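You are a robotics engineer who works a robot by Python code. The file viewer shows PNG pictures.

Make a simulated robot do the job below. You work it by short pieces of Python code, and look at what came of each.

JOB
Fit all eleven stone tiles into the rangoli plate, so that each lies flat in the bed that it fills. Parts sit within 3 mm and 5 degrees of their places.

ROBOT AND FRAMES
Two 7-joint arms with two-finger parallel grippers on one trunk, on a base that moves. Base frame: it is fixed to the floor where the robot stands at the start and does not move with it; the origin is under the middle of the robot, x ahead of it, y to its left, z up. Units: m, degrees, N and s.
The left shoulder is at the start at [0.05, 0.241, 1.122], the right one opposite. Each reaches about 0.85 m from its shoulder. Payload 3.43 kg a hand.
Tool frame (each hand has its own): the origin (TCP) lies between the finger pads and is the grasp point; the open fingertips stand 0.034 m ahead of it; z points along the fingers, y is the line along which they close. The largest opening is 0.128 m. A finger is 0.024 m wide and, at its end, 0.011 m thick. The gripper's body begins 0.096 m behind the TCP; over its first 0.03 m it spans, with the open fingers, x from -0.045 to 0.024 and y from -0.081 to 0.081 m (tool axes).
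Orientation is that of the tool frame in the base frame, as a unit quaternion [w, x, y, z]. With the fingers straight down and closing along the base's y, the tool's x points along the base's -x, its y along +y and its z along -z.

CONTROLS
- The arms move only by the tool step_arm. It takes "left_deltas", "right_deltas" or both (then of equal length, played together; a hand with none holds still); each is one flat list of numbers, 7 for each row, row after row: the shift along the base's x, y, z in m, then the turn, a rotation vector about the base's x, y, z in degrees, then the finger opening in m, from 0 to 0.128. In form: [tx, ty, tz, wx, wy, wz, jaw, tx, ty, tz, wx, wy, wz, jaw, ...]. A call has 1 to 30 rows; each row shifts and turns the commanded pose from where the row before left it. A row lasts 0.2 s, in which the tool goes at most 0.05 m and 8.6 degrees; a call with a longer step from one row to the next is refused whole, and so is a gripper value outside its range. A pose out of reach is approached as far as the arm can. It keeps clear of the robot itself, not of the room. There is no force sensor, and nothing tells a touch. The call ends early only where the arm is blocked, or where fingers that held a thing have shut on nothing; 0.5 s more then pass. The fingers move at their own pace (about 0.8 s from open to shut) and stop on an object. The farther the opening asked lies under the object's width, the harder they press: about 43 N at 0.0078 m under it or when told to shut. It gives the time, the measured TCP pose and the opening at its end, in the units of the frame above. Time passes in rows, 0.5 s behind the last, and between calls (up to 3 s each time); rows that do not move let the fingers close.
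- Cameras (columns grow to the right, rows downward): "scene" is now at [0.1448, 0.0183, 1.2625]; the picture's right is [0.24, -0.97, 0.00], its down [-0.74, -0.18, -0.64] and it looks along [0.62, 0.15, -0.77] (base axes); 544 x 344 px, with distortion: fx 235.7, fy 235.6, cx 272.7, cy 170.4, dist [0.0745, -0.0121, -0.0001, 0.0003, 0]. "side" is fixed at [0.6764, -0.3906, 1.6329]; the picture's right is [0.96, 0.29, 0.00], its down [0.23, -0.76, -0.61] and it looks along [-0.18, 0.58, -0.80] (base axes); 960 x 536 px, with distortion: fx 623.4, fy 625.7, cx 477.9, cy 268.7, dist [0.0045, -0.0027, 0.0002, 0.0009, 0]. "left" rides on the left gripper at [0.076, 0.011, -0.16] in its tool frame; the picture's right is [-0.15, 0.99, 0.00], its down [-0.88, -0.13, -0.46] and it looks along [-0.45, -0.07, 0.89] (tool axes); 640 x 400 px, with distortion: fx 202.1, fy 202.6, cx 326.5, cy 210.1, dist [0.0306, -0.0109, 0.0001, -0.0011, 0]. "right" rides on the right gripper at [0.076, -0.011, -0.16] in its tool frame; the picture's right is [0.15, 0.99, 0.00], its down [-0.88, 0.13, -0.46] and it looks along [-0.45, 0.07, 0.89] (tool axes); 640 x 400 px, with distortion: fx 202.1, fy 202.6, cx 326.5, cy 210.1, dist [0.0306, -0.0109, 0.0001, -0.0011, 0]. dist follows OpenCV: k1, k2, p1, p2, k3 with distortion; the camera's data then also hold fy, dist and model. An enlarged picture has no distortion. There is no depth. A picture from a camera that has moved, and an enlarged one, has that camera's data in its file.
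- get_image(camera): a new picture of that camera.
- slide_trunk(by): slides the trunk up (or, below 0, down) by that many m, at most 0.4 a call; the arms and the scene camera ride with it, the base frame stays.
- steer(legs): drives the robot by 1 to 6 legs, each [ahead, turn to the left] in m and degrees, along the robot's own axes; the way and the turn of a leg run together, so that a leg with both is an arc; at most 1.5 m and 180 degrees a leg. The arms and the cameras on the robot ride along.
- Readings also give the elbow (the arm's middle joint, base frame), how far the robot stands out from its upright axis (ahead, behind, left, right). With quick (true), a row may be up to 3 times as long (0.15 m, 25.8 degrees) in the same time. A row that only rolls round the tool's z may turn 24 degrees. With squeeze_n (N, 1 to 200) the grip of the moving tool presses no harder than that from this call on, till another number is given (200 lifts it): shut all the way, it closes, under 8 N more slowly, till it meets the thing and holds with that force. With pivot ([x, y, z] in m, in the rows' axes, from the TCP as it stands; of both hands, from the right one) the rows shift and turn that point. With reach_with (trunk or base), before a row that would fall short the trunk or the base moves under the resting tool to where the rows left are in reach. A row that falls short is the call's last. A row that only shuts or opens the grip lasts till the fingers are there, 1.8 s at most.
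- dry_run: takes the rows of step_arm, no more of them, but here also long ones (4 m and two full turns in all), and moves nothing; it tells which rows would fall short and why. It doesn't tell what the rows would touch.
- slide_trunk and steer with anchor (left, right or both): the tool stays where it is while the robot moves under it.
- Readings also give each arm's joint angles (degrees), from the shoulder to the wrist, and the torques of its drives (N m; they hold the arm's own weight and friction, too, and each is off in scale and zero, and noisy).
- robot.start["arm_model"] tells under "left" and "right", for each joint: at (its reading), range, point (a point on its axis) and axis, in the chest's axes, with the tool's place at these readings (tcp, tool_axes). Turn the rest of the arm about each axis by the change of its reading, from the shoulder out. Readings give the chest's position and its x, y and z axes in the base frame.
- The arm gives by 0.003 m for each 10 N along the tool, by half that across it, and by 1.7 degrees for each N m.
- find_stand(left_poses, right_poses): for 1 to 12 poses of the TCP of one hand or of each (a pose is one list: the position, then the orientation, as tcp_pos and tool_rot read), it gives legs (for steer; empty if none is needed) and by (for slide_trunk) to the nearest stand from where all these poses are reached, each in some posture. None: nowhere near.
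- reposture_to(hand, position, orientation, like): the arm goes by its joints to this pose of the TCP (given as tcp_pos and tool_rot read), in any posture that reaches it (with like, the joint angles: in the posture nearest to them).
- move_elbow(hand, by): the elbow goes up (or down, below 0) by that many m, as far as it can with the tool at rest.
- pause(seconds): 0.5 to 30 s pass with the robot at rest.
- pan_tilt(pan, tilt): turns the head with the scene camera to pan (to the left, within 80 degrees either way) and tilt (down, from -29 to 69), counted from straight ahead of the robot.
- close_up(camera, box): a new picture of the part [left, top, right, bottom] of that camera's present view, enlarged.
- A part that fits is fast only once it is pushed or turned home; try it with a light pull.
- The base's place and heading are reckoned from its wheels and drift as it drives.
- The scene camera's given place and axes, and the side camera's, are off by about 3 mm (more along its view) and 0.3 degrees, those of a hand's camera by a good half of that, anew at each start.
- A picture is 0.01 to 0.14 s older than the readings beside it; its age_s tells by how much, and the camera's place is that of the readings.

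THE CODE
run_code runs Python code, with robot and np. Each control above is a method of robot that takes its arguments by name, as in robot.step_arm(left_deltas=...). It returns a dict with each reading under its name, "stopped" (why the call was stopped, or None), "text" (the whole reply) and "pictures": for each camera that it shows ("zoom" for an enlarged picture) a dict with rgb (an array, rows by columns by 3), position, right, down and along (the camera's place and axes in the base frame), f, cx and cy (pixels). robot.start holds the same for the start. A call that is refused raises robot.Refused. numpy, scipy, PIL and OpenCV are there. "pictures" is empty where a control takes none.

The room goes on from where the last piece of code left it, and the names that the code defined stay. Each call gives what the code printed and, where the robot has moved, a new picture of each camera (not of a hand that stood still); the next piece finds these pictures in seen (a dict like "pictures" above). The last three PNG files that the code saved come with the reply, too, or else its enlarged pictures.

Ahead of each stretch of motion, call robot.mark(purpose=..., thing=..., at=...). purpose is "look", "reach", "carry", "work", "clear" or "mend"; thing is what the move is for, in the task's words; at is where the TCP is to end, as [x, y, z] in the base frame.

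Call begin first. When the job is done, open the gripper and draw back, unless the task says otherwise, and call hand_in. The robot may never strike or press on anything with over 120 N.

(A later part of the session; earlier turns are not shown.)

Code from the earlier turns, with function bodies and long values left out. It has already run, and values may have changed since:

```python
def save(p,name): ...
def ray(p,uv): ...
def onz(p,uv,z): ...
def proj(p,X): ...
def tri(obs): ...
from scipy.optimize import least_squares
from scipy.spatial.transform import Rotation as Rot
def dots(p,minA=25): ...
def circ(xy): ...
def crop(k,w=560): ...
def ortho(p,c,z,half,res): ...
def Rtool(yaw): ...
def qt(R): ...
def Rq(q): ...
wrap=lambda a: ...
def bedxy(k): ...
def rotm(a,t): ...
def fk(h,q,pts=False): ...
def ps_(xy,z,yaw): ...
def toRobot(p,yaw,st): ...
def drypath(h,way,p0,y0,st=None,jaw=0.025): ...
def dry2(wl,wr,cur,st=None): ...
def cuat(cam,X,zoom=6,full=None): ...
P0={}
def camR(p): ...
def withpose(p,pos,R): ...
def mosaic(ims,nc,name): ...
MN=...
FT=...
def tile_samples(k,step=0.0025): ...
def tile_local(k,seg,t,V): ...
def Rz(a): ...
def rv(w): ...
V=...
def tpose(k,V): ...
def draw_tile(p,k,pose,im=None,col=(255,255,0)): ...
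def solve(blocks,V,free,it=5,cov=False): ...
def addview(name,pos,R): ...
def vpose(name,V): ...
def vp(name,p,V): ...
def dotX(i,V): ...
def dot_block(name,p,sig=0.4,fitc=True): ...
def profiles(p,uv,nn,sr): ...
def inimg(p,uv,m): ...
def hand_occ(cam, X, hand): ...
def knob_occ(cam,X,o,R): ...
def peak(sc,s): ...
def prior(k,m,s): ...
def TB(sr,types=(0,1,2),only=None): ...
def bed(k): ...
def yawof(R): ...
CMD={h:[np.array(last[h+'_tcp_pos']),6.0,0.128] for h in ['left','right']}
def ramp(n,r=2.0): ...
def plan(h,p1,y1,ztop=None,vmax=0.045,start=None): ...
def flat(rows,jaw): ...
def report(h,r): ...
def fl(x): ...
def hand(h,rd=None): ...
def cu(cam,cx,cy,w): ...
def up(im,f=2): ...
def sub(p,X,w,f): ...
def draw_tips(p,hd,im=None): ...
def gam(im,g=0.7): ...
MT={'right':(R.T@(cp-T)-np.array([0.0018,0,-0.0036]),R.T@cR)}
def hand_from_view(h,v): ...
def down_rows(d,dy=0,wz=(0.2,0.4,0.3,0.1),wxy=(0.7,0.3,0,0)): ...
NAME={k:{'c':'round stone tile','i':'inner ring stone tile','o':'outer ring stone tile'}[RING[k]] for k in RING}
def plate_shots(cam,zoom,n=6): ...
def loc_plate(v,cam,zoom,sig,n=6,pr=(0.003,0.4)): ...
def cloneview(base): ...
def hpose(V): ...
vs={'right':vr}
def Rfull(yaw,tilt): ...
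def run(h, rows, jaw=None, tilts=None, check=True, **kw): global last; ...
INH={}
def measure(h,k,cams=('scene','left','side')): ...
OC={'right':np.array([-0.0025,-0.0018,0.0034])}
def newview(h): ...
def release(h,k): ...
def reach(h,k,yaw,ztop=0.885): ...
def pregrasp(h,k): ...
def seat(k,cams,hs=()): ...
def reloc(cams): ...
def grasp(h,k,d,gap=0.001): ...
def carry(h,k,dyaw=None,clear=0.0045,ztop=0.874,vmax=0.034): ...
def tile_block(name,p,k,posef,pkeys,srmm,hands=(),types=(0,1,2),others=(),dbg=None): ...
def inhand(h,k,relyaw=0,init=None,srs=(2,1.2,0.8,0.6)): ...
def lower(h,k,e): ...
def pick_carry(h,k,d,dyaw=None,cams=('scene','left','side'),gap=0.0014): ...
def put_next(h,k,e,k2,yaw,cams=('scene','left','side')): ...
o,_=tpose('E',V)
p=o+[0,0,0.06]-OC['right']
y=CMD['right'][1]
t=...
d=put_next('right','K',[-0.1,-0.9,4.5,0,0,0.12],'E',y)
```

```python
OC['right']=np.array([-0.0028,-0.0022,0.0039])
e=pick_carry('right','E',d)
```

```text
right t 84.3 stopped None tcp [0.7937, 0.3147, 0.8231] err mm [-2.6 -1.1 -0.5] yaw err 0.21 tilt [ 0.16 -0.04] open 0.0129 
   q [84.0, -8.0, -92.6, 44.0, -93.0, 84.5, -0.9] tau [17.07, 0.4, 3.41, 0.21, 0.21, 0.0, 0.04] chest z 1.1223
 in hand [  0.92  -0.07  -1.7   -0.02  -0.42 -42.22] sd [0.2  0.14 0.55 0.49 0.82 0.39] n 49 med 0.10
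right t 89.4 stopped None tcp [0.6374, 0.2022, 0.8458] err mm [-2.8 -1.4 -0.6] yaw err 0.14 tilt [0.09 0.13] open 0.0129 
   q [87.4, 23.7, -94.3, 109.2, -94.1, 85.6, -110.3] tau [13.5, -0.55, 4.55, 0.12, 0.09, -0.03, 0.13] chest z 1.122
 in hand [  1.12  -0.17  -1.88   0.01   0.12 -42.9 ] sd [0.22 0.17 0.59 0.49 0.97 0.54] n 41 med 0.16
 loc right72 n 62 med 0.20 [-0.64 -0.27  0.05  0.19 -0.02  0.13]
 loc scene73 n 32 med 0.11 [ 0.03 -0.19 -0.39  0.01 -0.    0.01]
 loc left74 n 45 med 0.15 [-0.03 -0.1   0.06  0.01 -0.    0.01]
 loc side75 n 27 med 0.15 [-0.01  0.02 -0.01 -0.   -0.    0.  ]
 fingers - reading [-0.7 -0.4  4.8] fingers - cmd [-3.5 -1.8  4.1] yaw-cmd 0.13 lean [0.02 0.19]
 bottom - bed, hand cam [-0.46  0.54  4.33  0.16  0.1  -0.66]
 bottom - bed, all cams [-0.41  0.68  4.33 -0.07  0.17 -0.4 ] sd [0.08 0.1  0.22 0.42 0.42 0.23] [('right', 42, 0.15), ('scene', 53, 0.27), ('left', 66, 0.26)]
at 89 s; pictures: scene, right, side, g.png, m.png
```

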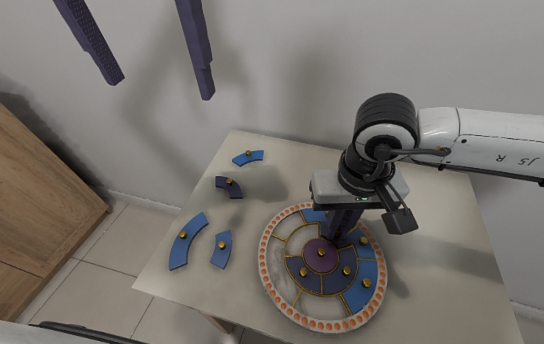

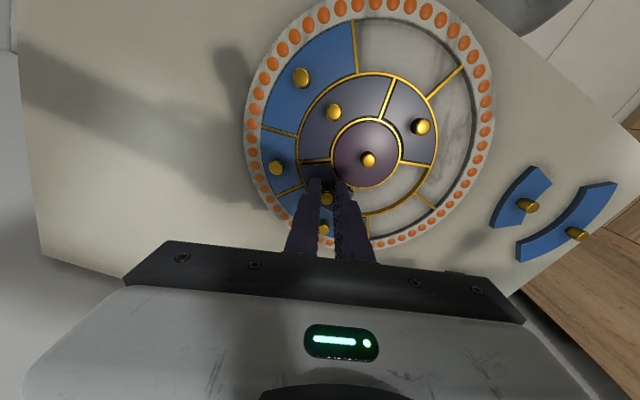

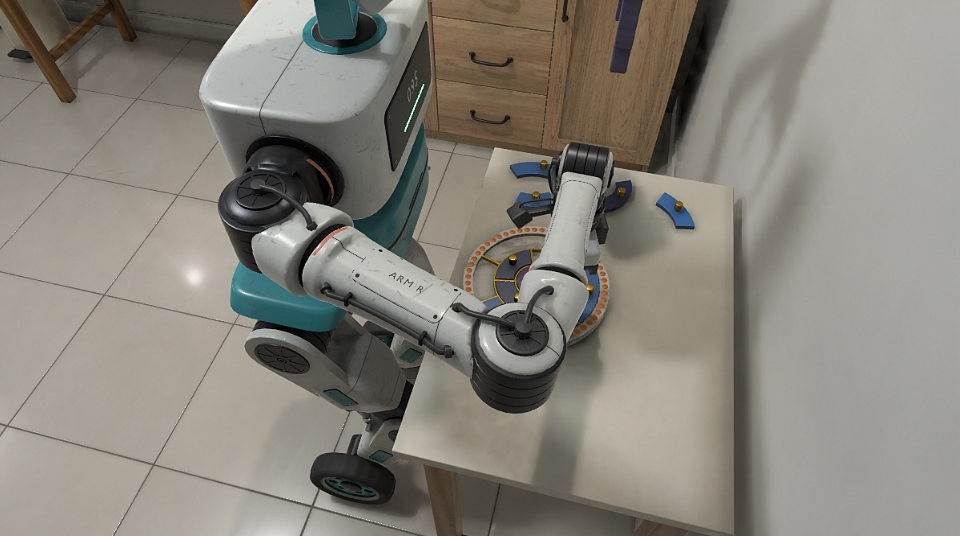

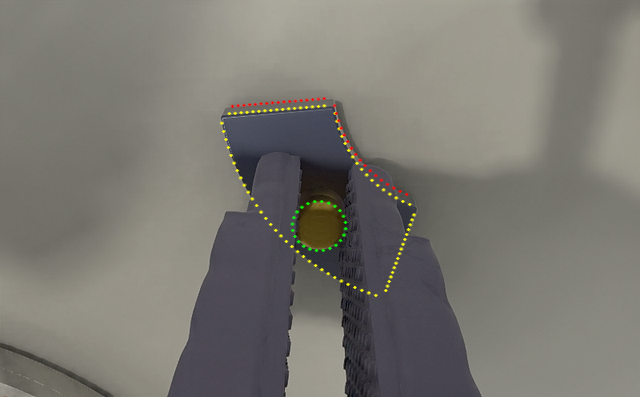

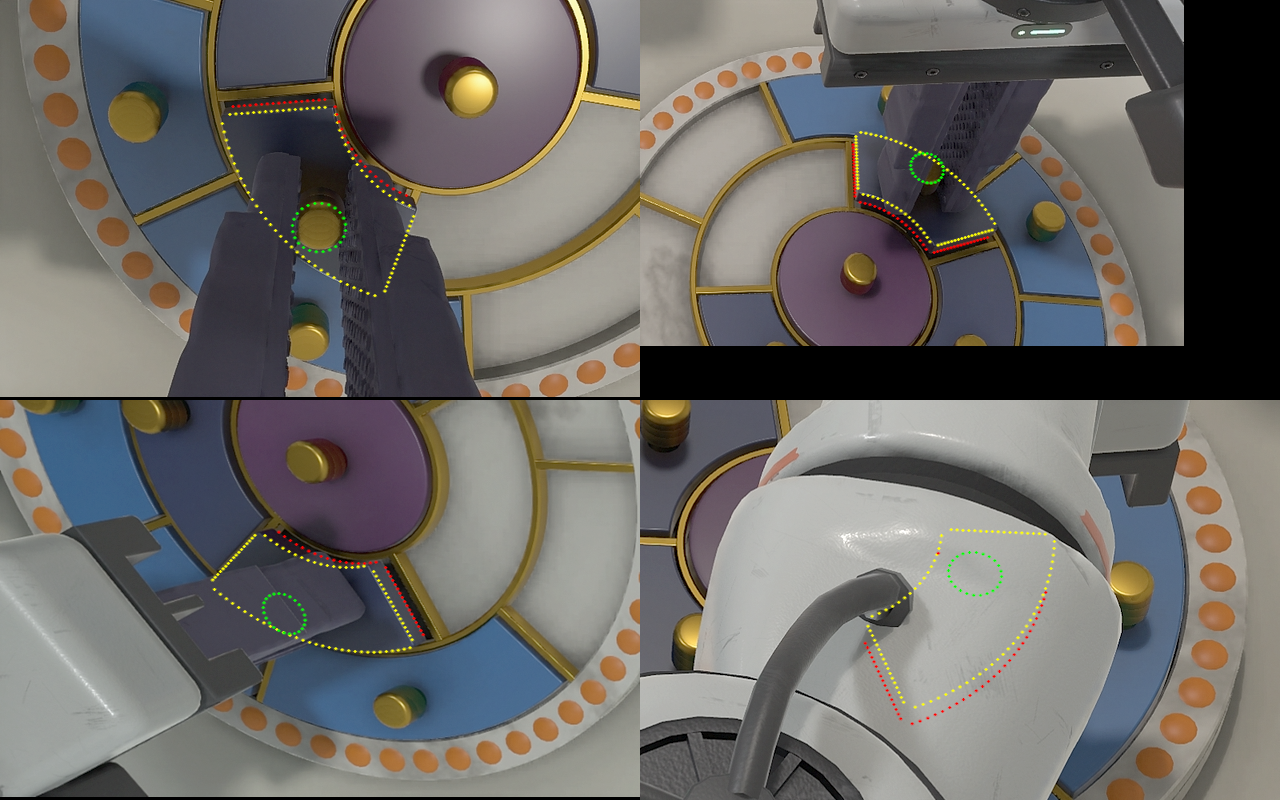

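```python
rest=lower('right','E',[-0.45,0.55,4.3,0,0,-0.3]);assert rest[2]<-4.3
release('right','E')
# left camera in its finger frame
cr=np.vstack([onz(withpose(P0['right','right',s],*MT['right']),FT['right',s],0.034) for s in [-1,1]]);print(cr*1e3)
Rl=Rot.from_matrix([Rtool(0).as_matrix().T@vpose('left0',V)[1],Rtool(6).as_matrix().T@vpose('left1',V)[1],Rtool(6).as_matrix().T@vpose(vs['left'],V)[1]]).mean().as_matrix()
hw=np.abs(cr[:,1]).mean();hx=np.abs(cr[:,0]).mean()
tgt=np.array([[hx,-hw],[-hx,-hw],[hx,hw],[-hx,hw]])
f=lambda c:(np.vstack([onz(withpose(P0['left','left',s],c,Rl),FT['left',s],0.034) for s in [-1,1]])[:,:2]-tgt).ravel()*1e3
s_=least_squares(f,MN['left'][0]);print(s_.x,s_.fun.round(2));MT['left']=(s_.x,Rl)
Tf,Rf,_=hand_from_view('left',vs['left']);OC['left']=Tf-CMD['left'][0];print('OC left',OC['left'])
o,_=tpose('A',V);pl=o+[0,0,0.034+0.030]-OC['left']
rl=plan('left',pl+[0,0,0.015],6.0,vmax=0.03);rl=np.vstack([rl,np.zeros((1,4))]);rl[-3:,2]-=[0.003,0.007,0.005]
pr_=np.array([0.60,-0.19,0.90]);rr=plan('right',pr_,CMD['right'][1],0.90)[:-2]
n=max(len(rl),len(rr));rl=np.vstack([np.zeros((n-len(rl),4)),rl]);rr=np.vstack([rr,np.zeros((n-len(rr),4))])
kw=dict(left_deltas=flat(rl,0.024),right_deltas=flat(rr,0.024))
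t=robot.dry_run(**kw)['text'];print(n,t);assert 'every row' in t and np.abs(OC['left']).max()<0.007
robot.mark(purpose='reach',thing=NAME['A'],at=fl(pl-[0,0,0.029]))
last=robot.step_arm(**kw);CMD['left']=[pl,6.0,0.024];CMD['right'][0]=pr_
report('left',last);report('right',last)
d,im=pregrasp('left','A')
vs['right']=newview('right');loc_plate(vs['right'],'right',2.8,0.4,1)
LC=('scene','right','side')
reloc(LC);mosaic([im]+seat('E',LC),2,'m.png')
hd=hand_from_view('left',vs['left']);ims=[]
for c in ['left','scene','side','right']:
    z=cuat(c,o+[0,0,0.02],6 if c!='left' else 4)
    if z is None: continue
    q=vp(vs[c],sub(z,o+[0,0,0.02],210,3),V);ims.append(gam(draw_tips(q,hd,draw_tile(q,'A',tpose('A',V)))))
mosaic(ims,2,'a.png')
```

```text
right t 90.6 stopped None tcp [0.6388, 0.2005, 0.8351] err mm [-1.8 -2.5 -0.5] yaw err 0.20 tilt [0.09 0.13] open 0.0129 
   q [86.3, 23.7, -95.2, 108.7, -95.4, 84.7, -111.1] tau [13.24, -0.27, 4.61, 0.1, 0.12, 0.15, -0.03] chest z 1.122
 loc right76 n 54 med 0.14 [ 0.27 -0.46 -0.36  0.16 -0.03  0.25]
 bottom - bed now [ 0.85 -0.14 -6.93]
right t 91.3 stopped None tcp [0.6389, 0.2006, 0.8351] err mm [-1.7 -2.4 -0.5] yaw err 0.20 tilt [0.09 0.13] open 0.0237 
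   q [86.3, 23.7, -95.2, 108.6, -95.4, 84.7, -111.1] tau [13.48, 0.45, 4.65, 0.68, 0.13, -0.01, 0.06] chest z 1.122
[[ 11.7653 -64.3217  34.    ]
 [-11.8746 -64.3787  34.    ]
 [ 11.9111  64.6716  34.    ]
 [-11.4388  64.8694  34.    ]]
[ 0.0746  0.0105 -0.1554] [-0.41 -0.07 -0.1  -0.   -0.02 -0.03  0.52  0.11]
OC left [-0.0017 -0.0009  0.0025]
13 every row is in reach
left t 94.4 stopped None tcp [0.5387, 0.4947, 0.8543] err mm [-0.4  0.6  1. ] yaw err -0.04 tilt [-0.12  0.11] open 0.0244 
   q [91.9, 67.6, -99.1, 135.5, 85.2, -84.4, 68.0] tau [8.28, 0.24, 2.86, 0.49, -0.09, 0.2, 0.05] chest z 1.1199
right t 94.4 stopped None tcp [0.5966, -0.1952, 0.8976] err mm [-3.4 -5.2 -2.4] yaw err 0.31 tilt [0.07 0.25] open 0.0237 
   q [89.3, 98.5, -86.5, 123.6, -88.2, 92.2, -171.4] tau [4.53, 0.48, 3.93, 0.11, -0.03, -0.02, 0.08] chest z 1.1199
 view {'A': (103, 0.3), 'B': (151, 0.25)} dots [(14, 0.14), (14, 0.11), (21, 0.12)] sdz 0.12
 fingers - cmd [-0.7 -0.1  3.6] lean [0.04 0.15] tile - tips [ -1.1  -0.9 -31.1]
 loc right78 n 36 med 0.14 [ 0.75 -2.03 -2.77  0.22  0.05  0.3 ]
 loc scene79 n 46 med 0.10 [-0.   -0.06 -1.61  0.01  0.01  0.  ]
 loc right80 n 36 med 0.12 [ 0.04  0.02 -0.07  0.01  0.    0.  ]
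 loc side81 n 54 med 0.13 [ 0.    0.03  0.02 -0.    0.   -0.  ]
 seat E top - bed [ 0.62  0.07  1.63 -0.14  0.51  0.25] sd [0.05 0.09 0.09 0.19 0.31 0.15] [('scene', 82, 0.15), ('right', 47, 0.27), ('side', 108, 0.29)]
at 94 s; pictures: scene, right, left, side, s.png, m.png, a.png
```

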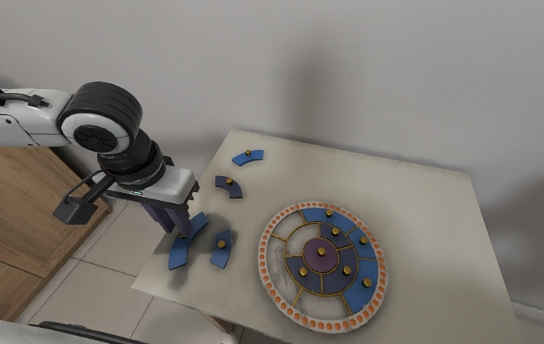

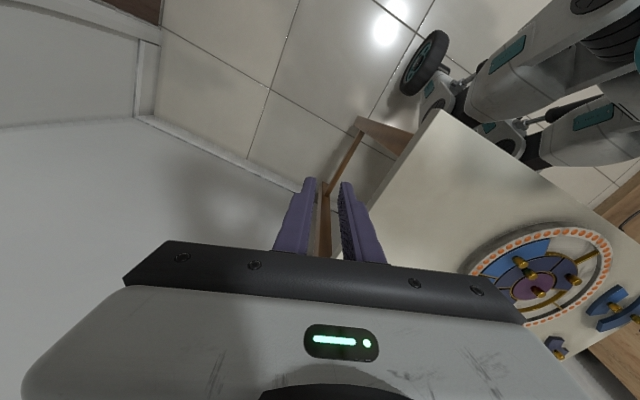

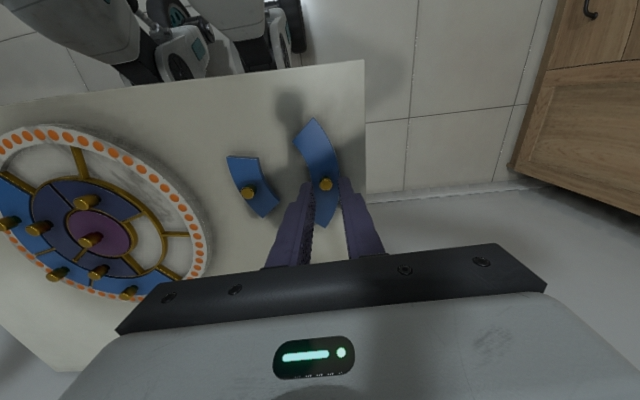

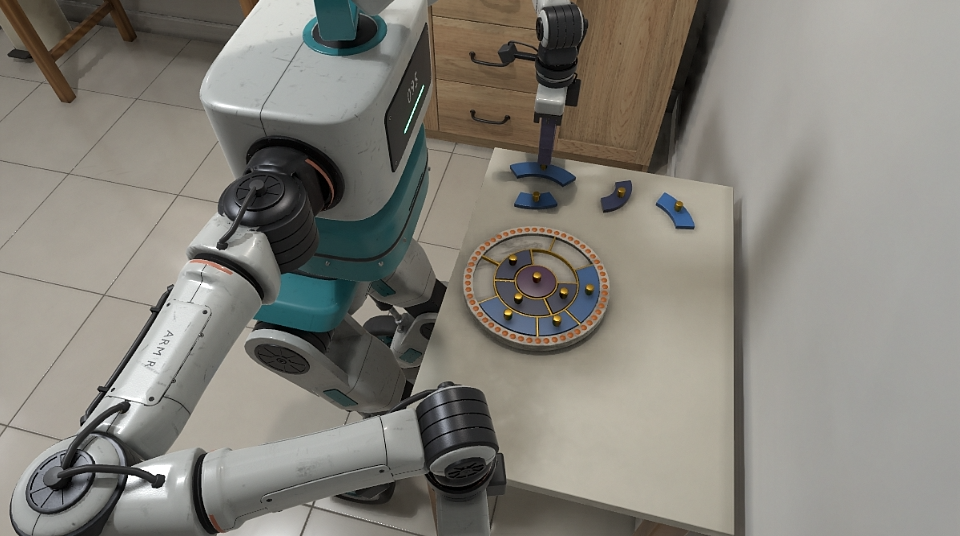

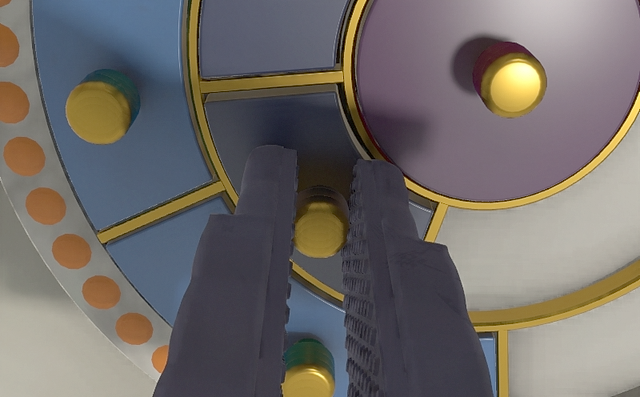

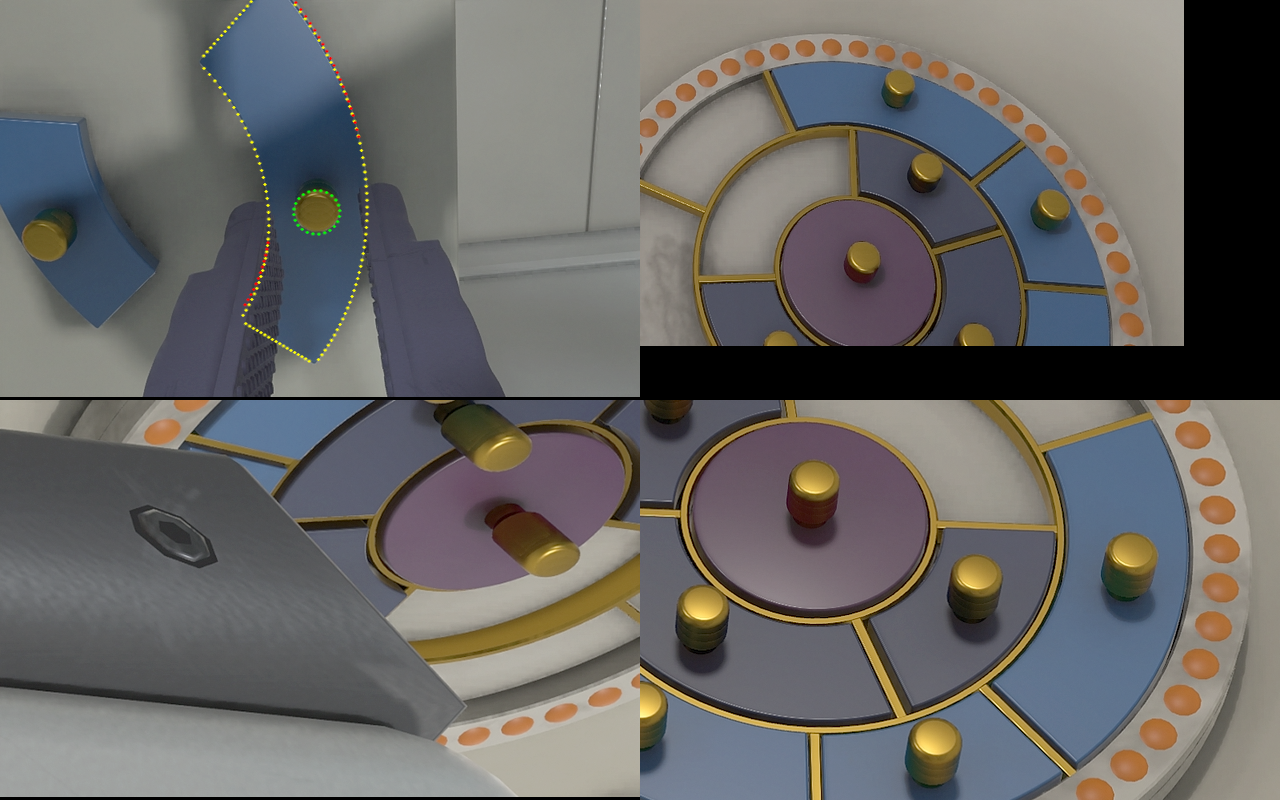

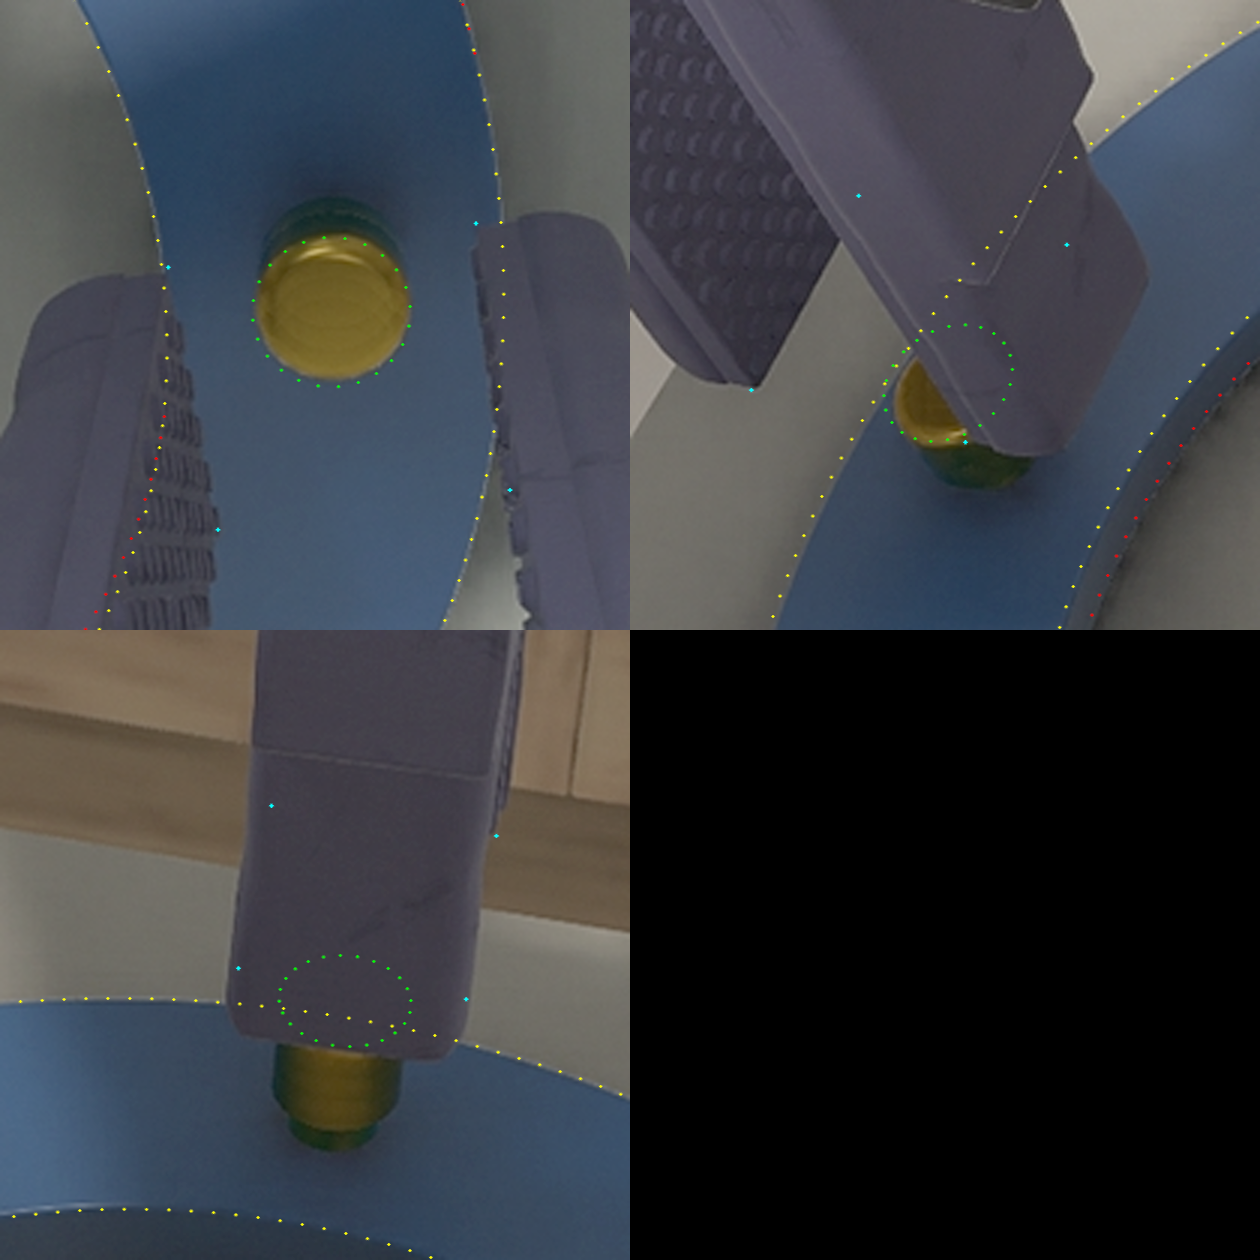

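```python
OC['left']=np.array([-0.0008,-0.0002,0.0035])
d,im=pregrasp('left','A')
save(grasp('left','A',d,0.0011),'g.png')
d2,im=pregrasp('left','A')
```

```text
view {'A': (106, 0.3), 'B': (153, 0.21)} dots [(14, 0.05), (13, 0.07), (21, 0.13)] sdz 0.12
 fingers - cmd [-0.7 -0.1  3.6] lean [0.04 0.17] tile - tips [ -1.1  -0.9 -31.1]
left t 96.9 stopped None tcp [0.5368, 0.4937, 0.8225] err mm [-1.2  0.5 -0.8] yaw err -0.04 tilt [-0.02  0.34] open 0.013 
   q [87.6, 66.6, -101.4, 134.9, 79.5, -81.3, 69.2] tau [7.87, 0.21, 2.98, 0.93, -0.06, 0.3, 0.03] chest z 1.1199
 in hand [ 1.32 -0.14 -1.9  -0.06 -0.13 86.62] sd [0.13 0.11 0.48 0.48 0.51 0.22] n 55 med 0.22
 view {'A': (59, 1.4), 'B': (149, 0.36)} dots [(12, 0.54), (16, 0.44)] sdz 0.16
 fingers - cmd [-1.9 -0.8  4.8] lean [0.03 0.45] tile - tips [ 1.2  0.5 -2.3]
at 97 s; pictures: scene, left, side, g.png
```

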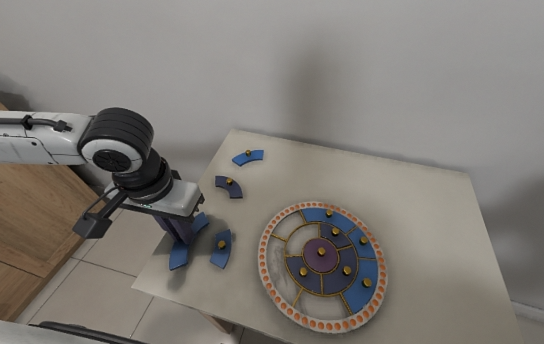

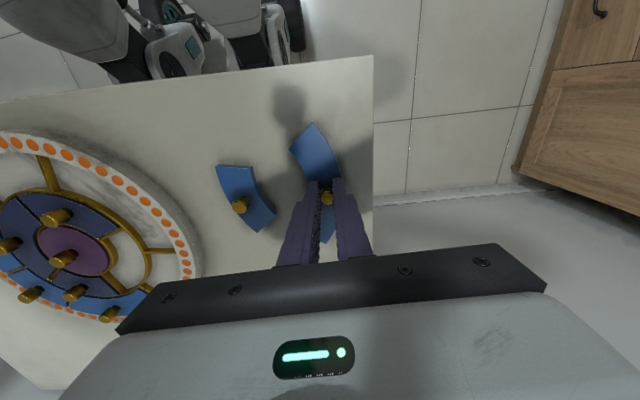

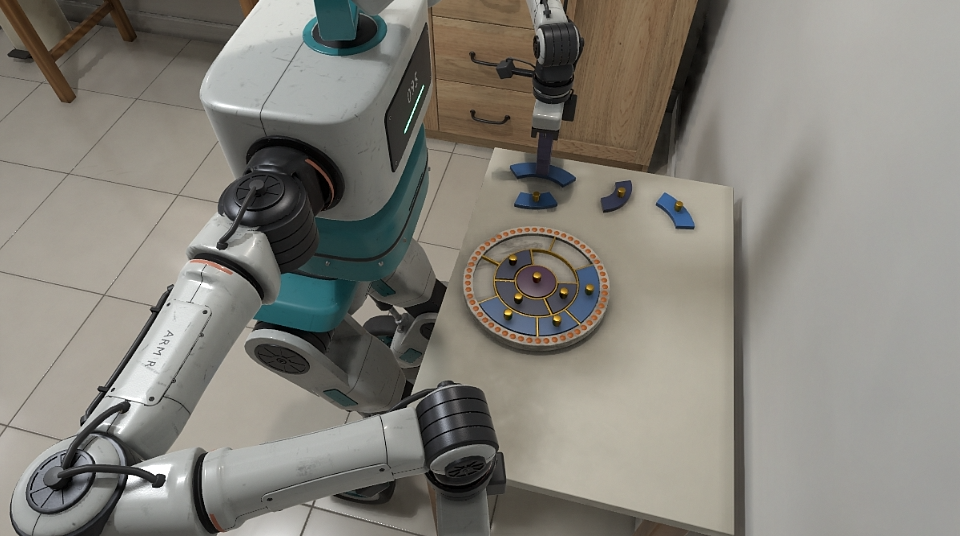

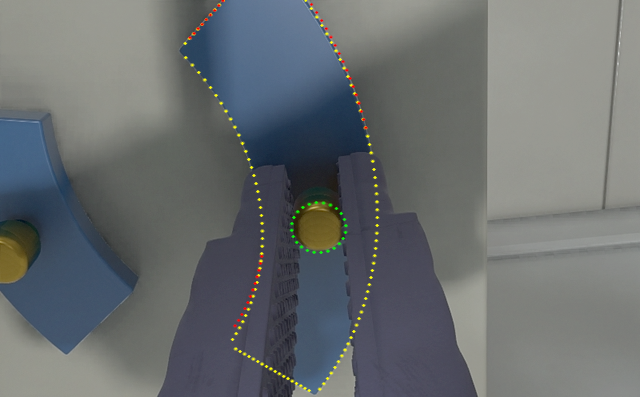

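```python
_cu=cu
def cu(cam,cx,cy,w):
    if cam=='left' and (cx,cy,w)==(327,190,175): cy,w=183,215
    return _cu(cam,cx,cy,w)
inhand('left','A',init=INH['A'])
carry('left','A',vmax=0.028)
inhand('left','A',init=INH['A'],srs=(0.8,0.6))
LC=('scene','side')
e=measure('left','A',LC)
```

```text
in hand [ 1.2  -0.14 -2.11 -0.   -0.06 86.78] sd [0.09 0.13 0.48 0.48 0.57 0.18] n 78 med 0.34
left t 100.1 stopped None tcp [0.5368, 0.2904, 0.8458] err mm [-2.  -0.4 -1. ] yaw err 0.09 tilt [0.11 0.04] open 0.013 
   q [90.4, 22.8, -97.6, 126.1, 85.8, -83.8, 136.1] tau [12.29, -0.32, 3.93, 0.23, 0.0, 0.1, 0.01] chest z 1.118
 in hand [ 0.93 -0.3  -0.92 -0.23 -0.04 86.5 ] sd [0.11 0.14 0.49 0.48 0.63 0.19] n 71 med 0.25
 loc left84 n 54 med 0.14 [-1.4   0.06 -0.63  0.12 -0.01 -0.03]
 loc scene85 n 27 med 0.20 [ 0.29 -0.4  -2.61  0.03 -0.02 -0.  ]
 loc side86 n 42 med 0.14 [-0.    0.03  0.01 -0.    0.   -0.  ]
 fingers - reading [-0.1  0.5  4. ] fingers - cmd [-2.2  0.2  3. ] yaw-cmd -0.03 lean [0.01 0.12]
 bottom - bed, hand cam [-1.43  0.15  4.54 -0.03 -0.19 -0.31]
 bottom - bed, all cams [-1.31  0.13  4.59 -0.18 -0.24 -0.31] sd [0.06 0.08 0.11 0.18 0.2  0.12] [('left', 64, 0.17), ('scene', 13, 1.01), ('side', 218, 0.23)]
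at 100 s; pictures: scene, left, side, m.png
```

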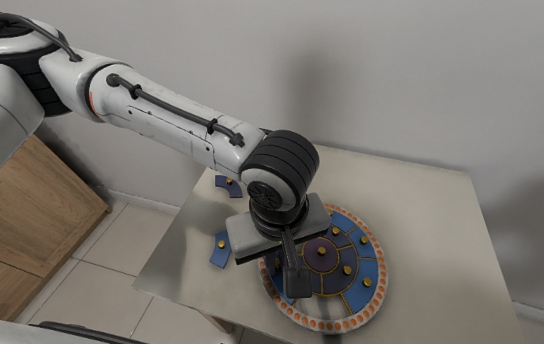

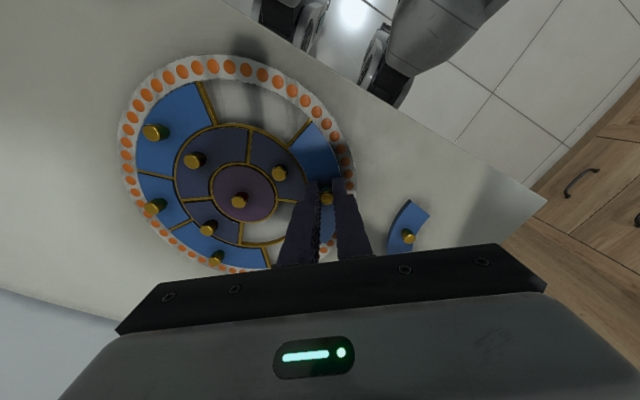

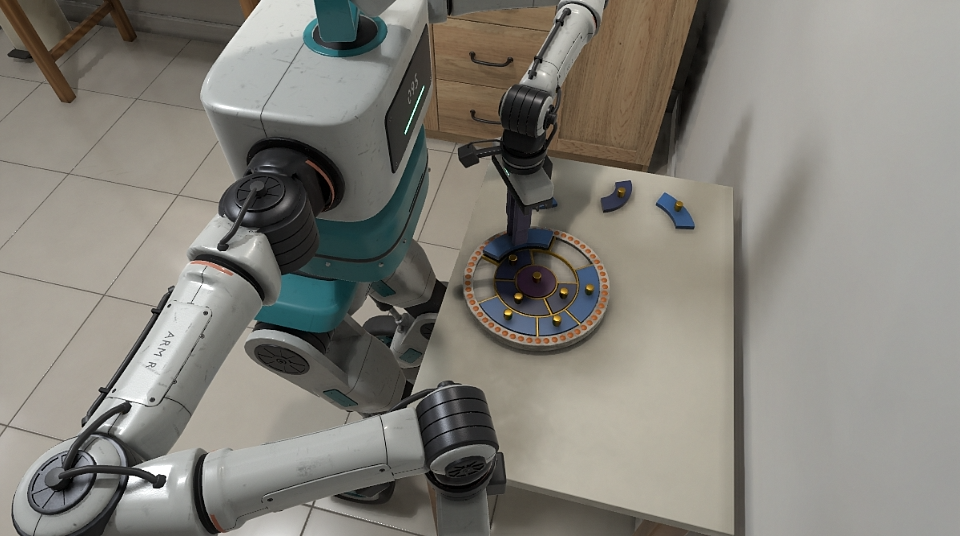

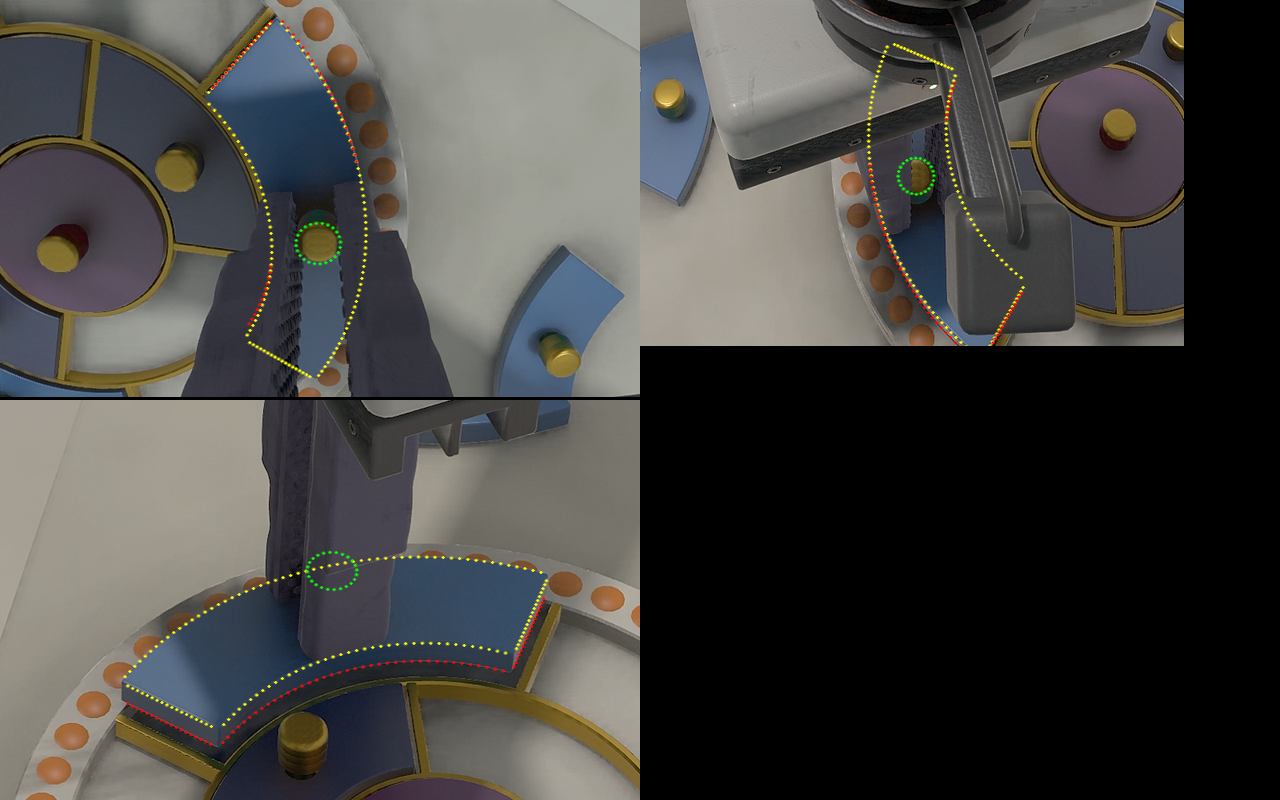

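```python
o,_=tpose('D',V);p=o+[0,0,0.06]-OC['left'];y=CMD['left'][1]
dxy=(bed('D')[0]-o)[:2]/2
t=robot.dry_run(left_deltas=flat(np.vstack([plan('left',p,y,0.878),[[0,0,-0.025,0],[0,0,0.05,0],[*dxy,0,-104.2],[*dxy,0,-104.2],[0,0,-0.04,0]]]),0.024))['text'];print(t)
assert 'every row' in t
def refine(h,k,e,cams):
    if np.hypot(e[0],e[1])>0.8:
        run(h,[[-e[0]*0.85e-3,-e[1]*0.85e-3,-(e[2]-1.5)*1e-3,-e[5]*0.8]],0);e=measure(h,k,cams)
    assert np.hypot(e[0],e[1])<1.0 and abs(e[5])<0.8
    return e
e=refine('left','A',e,LC)
OC['left']=np.array([-0.0015,-0.0002,0.0035])
d=put_next('left','A',e,'D',y,LC)
```

```text
every row is in reach
left t 100.7 stopped None tcp [0.5381, 0.2901, 0.8429] err mm [-1.8 -0.6 -0.9] yaw err -0.16 tilt [0.07 0.15] open 0.013 
   q [90.0, 22.8, -98.0, 125.9, 85.3, -83.7, 135.9] tau [11.41, -0.44, 3.55, 0.67, -0.1, 0.24, 0.05] chest z 1.118
 loc left87 n 51 med 0.12 [-2.    0.29 -0.31  0.18 -0.05 -0.29]
 loc scene88 n 27 med 0.17 [-0.17 -0.04  0.11  0.01 -0.01 -0.01]
 loc side89 n 43 med 0.14 [-0.01  0.04  0.01 -0.   -0.   -0.  ]
 fingers - reading [-0.6  0.8  4.2] fingers - cmd [-2.5  0.3  3.4] yaw-cmd -0.29 lean [0.05 0.18]
 bottom - bed, hand cam [-0.6   0.17  1.86  0.03 -0.23 -0.32]
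 bottom - bed, all cams [-0.52  0.19  1.79 -0.03 -0.13 -0.27] sd [0.06 0.09 0.12 0.19 0.22 0.13] [('left', 55, 0.21), ('side', 203, 0.21)]
left t 101.9 stopped None tcp [0.5393, 0.2904, 0.8357] err mm [-1.2 -0.1  0.2] yaw err 0.04 tilt [0.18 0.18] open 0.013 
   q [89.1, 22.6, -98.8, 125.4, 84.0, -83.2, 136.4] tau [11.26, -0.08, 3.29, 0.65, -0.2, 0.26, 0.06] chest z 1.118
 loc left90 n 45 med 0.11 [-0.79 -0.42 -0.27  0.16 -0.09 -0.05]
 bottom - bed now [ 0.45 -0.5  -6.43]
left t 102.7 stopped None tcp [0.5392, 0.2904, 0.8357] err mm [-1.3 -0.1  0.2] yaw err 0.04 tilt [0.22 0.08] open 0.0238 
   q [89.1, 22.5, -98.8, 125.4, 83.9, -83.2, 136.4] tau [11.1, 0.66, 3.32, 0.62, -0.04, 0.26, 0.02] chest z 1.118
left t 105.7 stopped None tcp [0.7962, 0.4608, 0.8475] err mm [-1.7 -0.2 -0.8] yaw err 0.09 tilt [0.11 0.04] open 0.0238 
   q [88.7, 28.9, -94.9, 70.2, 90.6, -84.5, 73.9] tau [16.07, 0.67, 3.68, -0.1, -0.13, 0.27, 0.0] chest z 1.1209
 view {'C': (135, 0.34), 'D': (101, 0.17)} dots [] sdz 0.15
 fingers - cmd [-3.5  0.1  3.9] lean [ 0.23 -0.18] tile - tips [  1.8  -0.2 -26.4]
 loc scene92 n 46 med 0.14 [-0.35  0.35  4.   -0.02 -0.01  0.01]
 loc side93 n 54 med 0.12 [-0.    0.03  0.02 -0.   -0.    0.  ]
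 seat A top - bed [-0.06 -1.06  2.57 -0.09  0.67  0.44] sd [0.06 0.07 0.08 0.19 0.16 0.07] [('scene', 143, 0.3), ('side', 155, 0.2)]
at 106 s; pictures: scene, left, side, s.png, m.png
```

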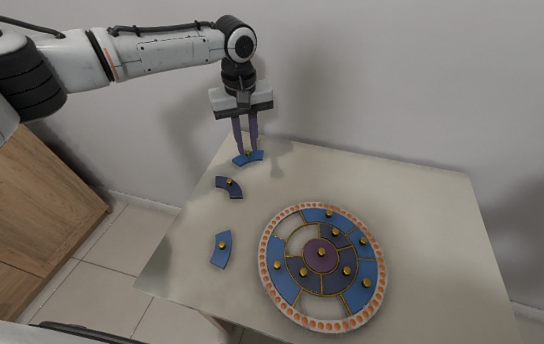

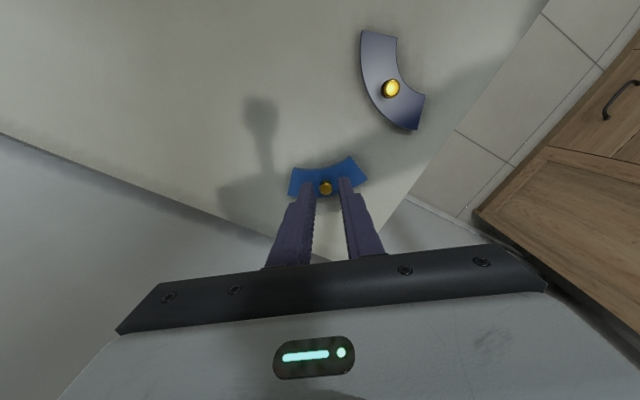

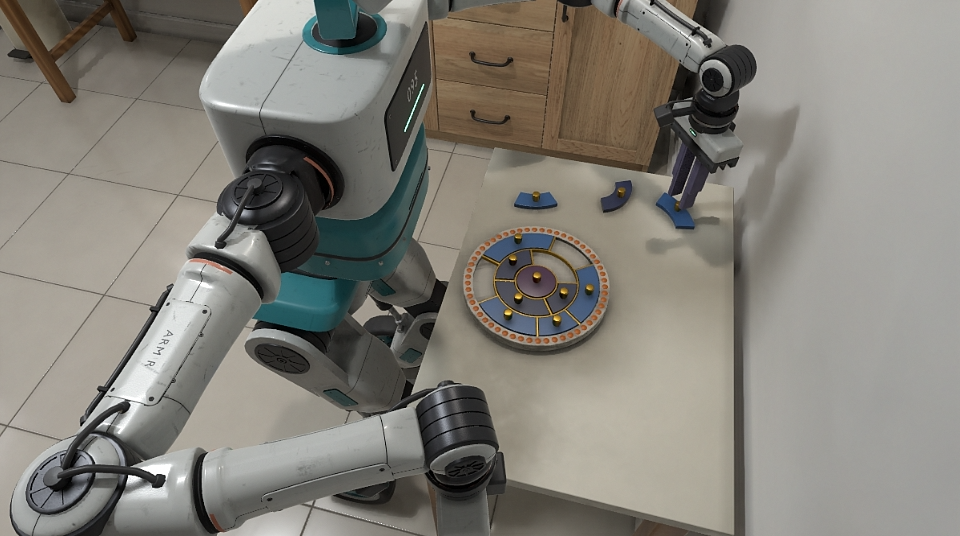

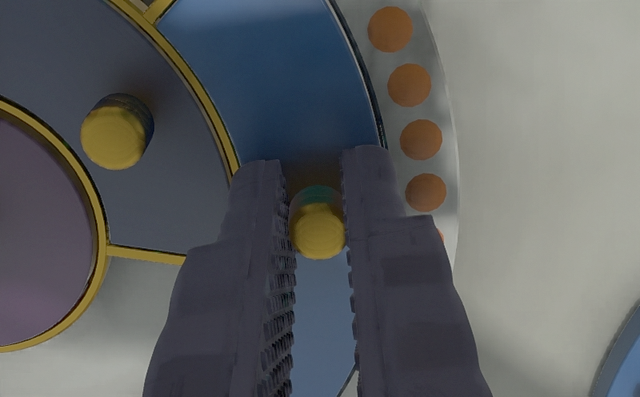

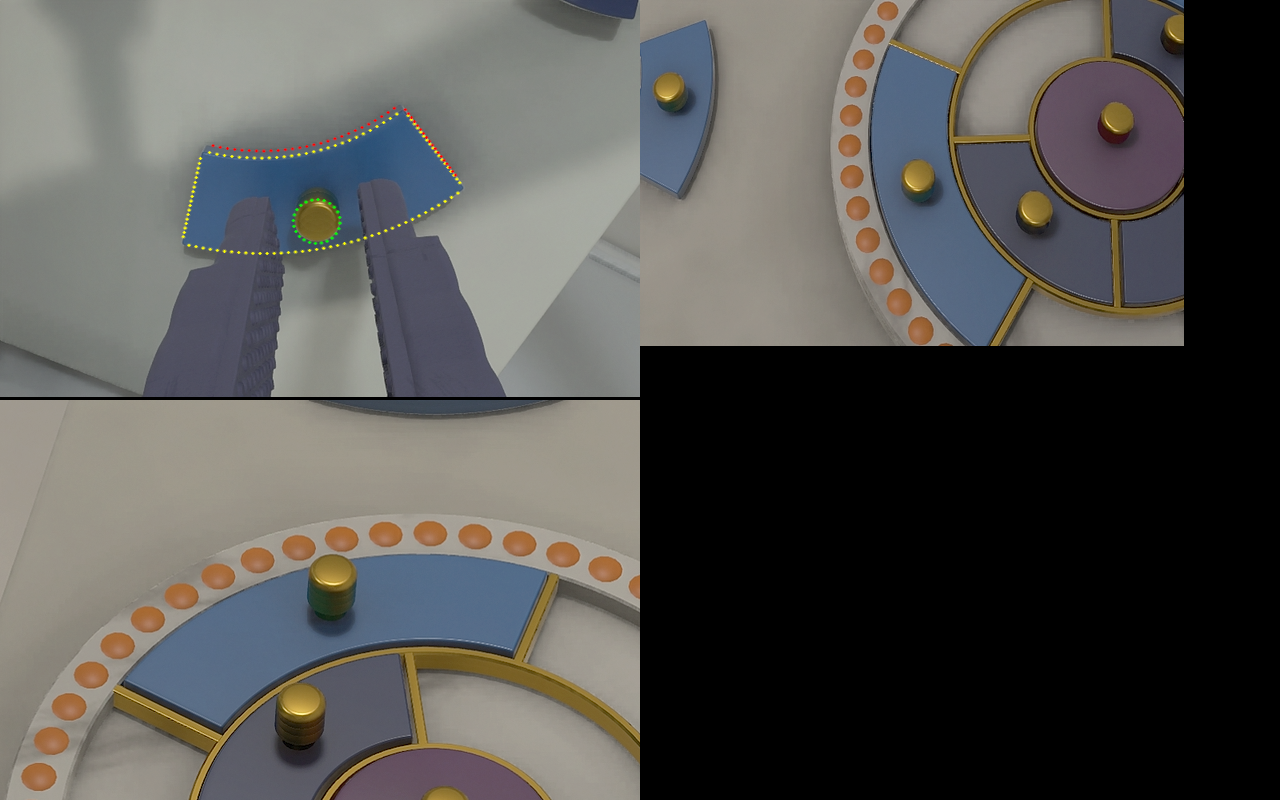

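```python
def ramp(n,r=None):
    r=r or (2.0 if n<24 else 1.5)
    t=np.arange(n)+0.5;w=np.minimum(1,np.minimum(t,n-t)/r);return w/w.sum()
OC['left']=np.array([-0.0019,0.0,0.0035])
e=pick_carry('left','D',d,-208,LC,0.0011)
```

```text
left t 108.0 stopped None tcp [0.798, 0.4614, 0.823] err mm [-1.7  0.6 -0. ] yaw err 0.09 tilt [0.11 0.04] open 0.0128 
   q [86.5, 27.9, -96.4, 68.4, 89.9, -81.3, 73.2] tau [16.47, 0.58, 3.86, 0.08, -0.04, 0.26, 0.02] chest z 1.1226
 in hand [-0.41 -0.17 -1.24  0.19 -0.8   3.42] sd [0.1  0.07 0.28 0.41 0.73 0.19] n 103 med 0.06
left t 114.4 stopped None tcp [0.503, 0.1985, 0.8476] err mm [-2.8 -0.7  0.8] yaw err 0.05 tilt [ 0.01 -0.11] open 0.0128 
   q [89.2, 3.3, -97.0, 118.5, 85.8, -84.2, -60.6] tau [10.95, 0.03, 4.04, 0.55, -0.13, 0.22, 0.07] chest z 1.1212
 in hand [-0.97  0.01  0.51 -0.04  1.13  3.57] sd [0.11 0.08 0.3  0.41 0.68 0.2 ] n 119 med 0.44
 loc left94 n 20 med 0.26 [-0.92 -0.8   0.12  0.01 -0.08 -0.1 ]
 loc scene95 n 20 med 0.46 [ 0.33  0.13 -0.96 -0.01 -0.01  0.02]
 loc side96 n 41 med 0.23 [-0.01  0.12 -0.07 -0.   -0.01  0.01]
 fingers - reading [0.2 0.1 2.8] fingers - cmd [-2.6 -0.6  3.5] yaw-cmd -0.10 lean [0.08 0.01]
 bottom - bed, hand cam [ 0.09 -0.69  6.53  0.23 -1.19  0.05]
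 bottom - bed, all cams [-0.06 -0.75  6.25  1.26 -1.05 -0.46] sd [0.07 0.07 0.21 0.29 0.38 0.13] [('left', 119, 0.46), ('side', 91, 0.2)]
at 114 s; pictures: scene, left, side, g.png, m.png
```

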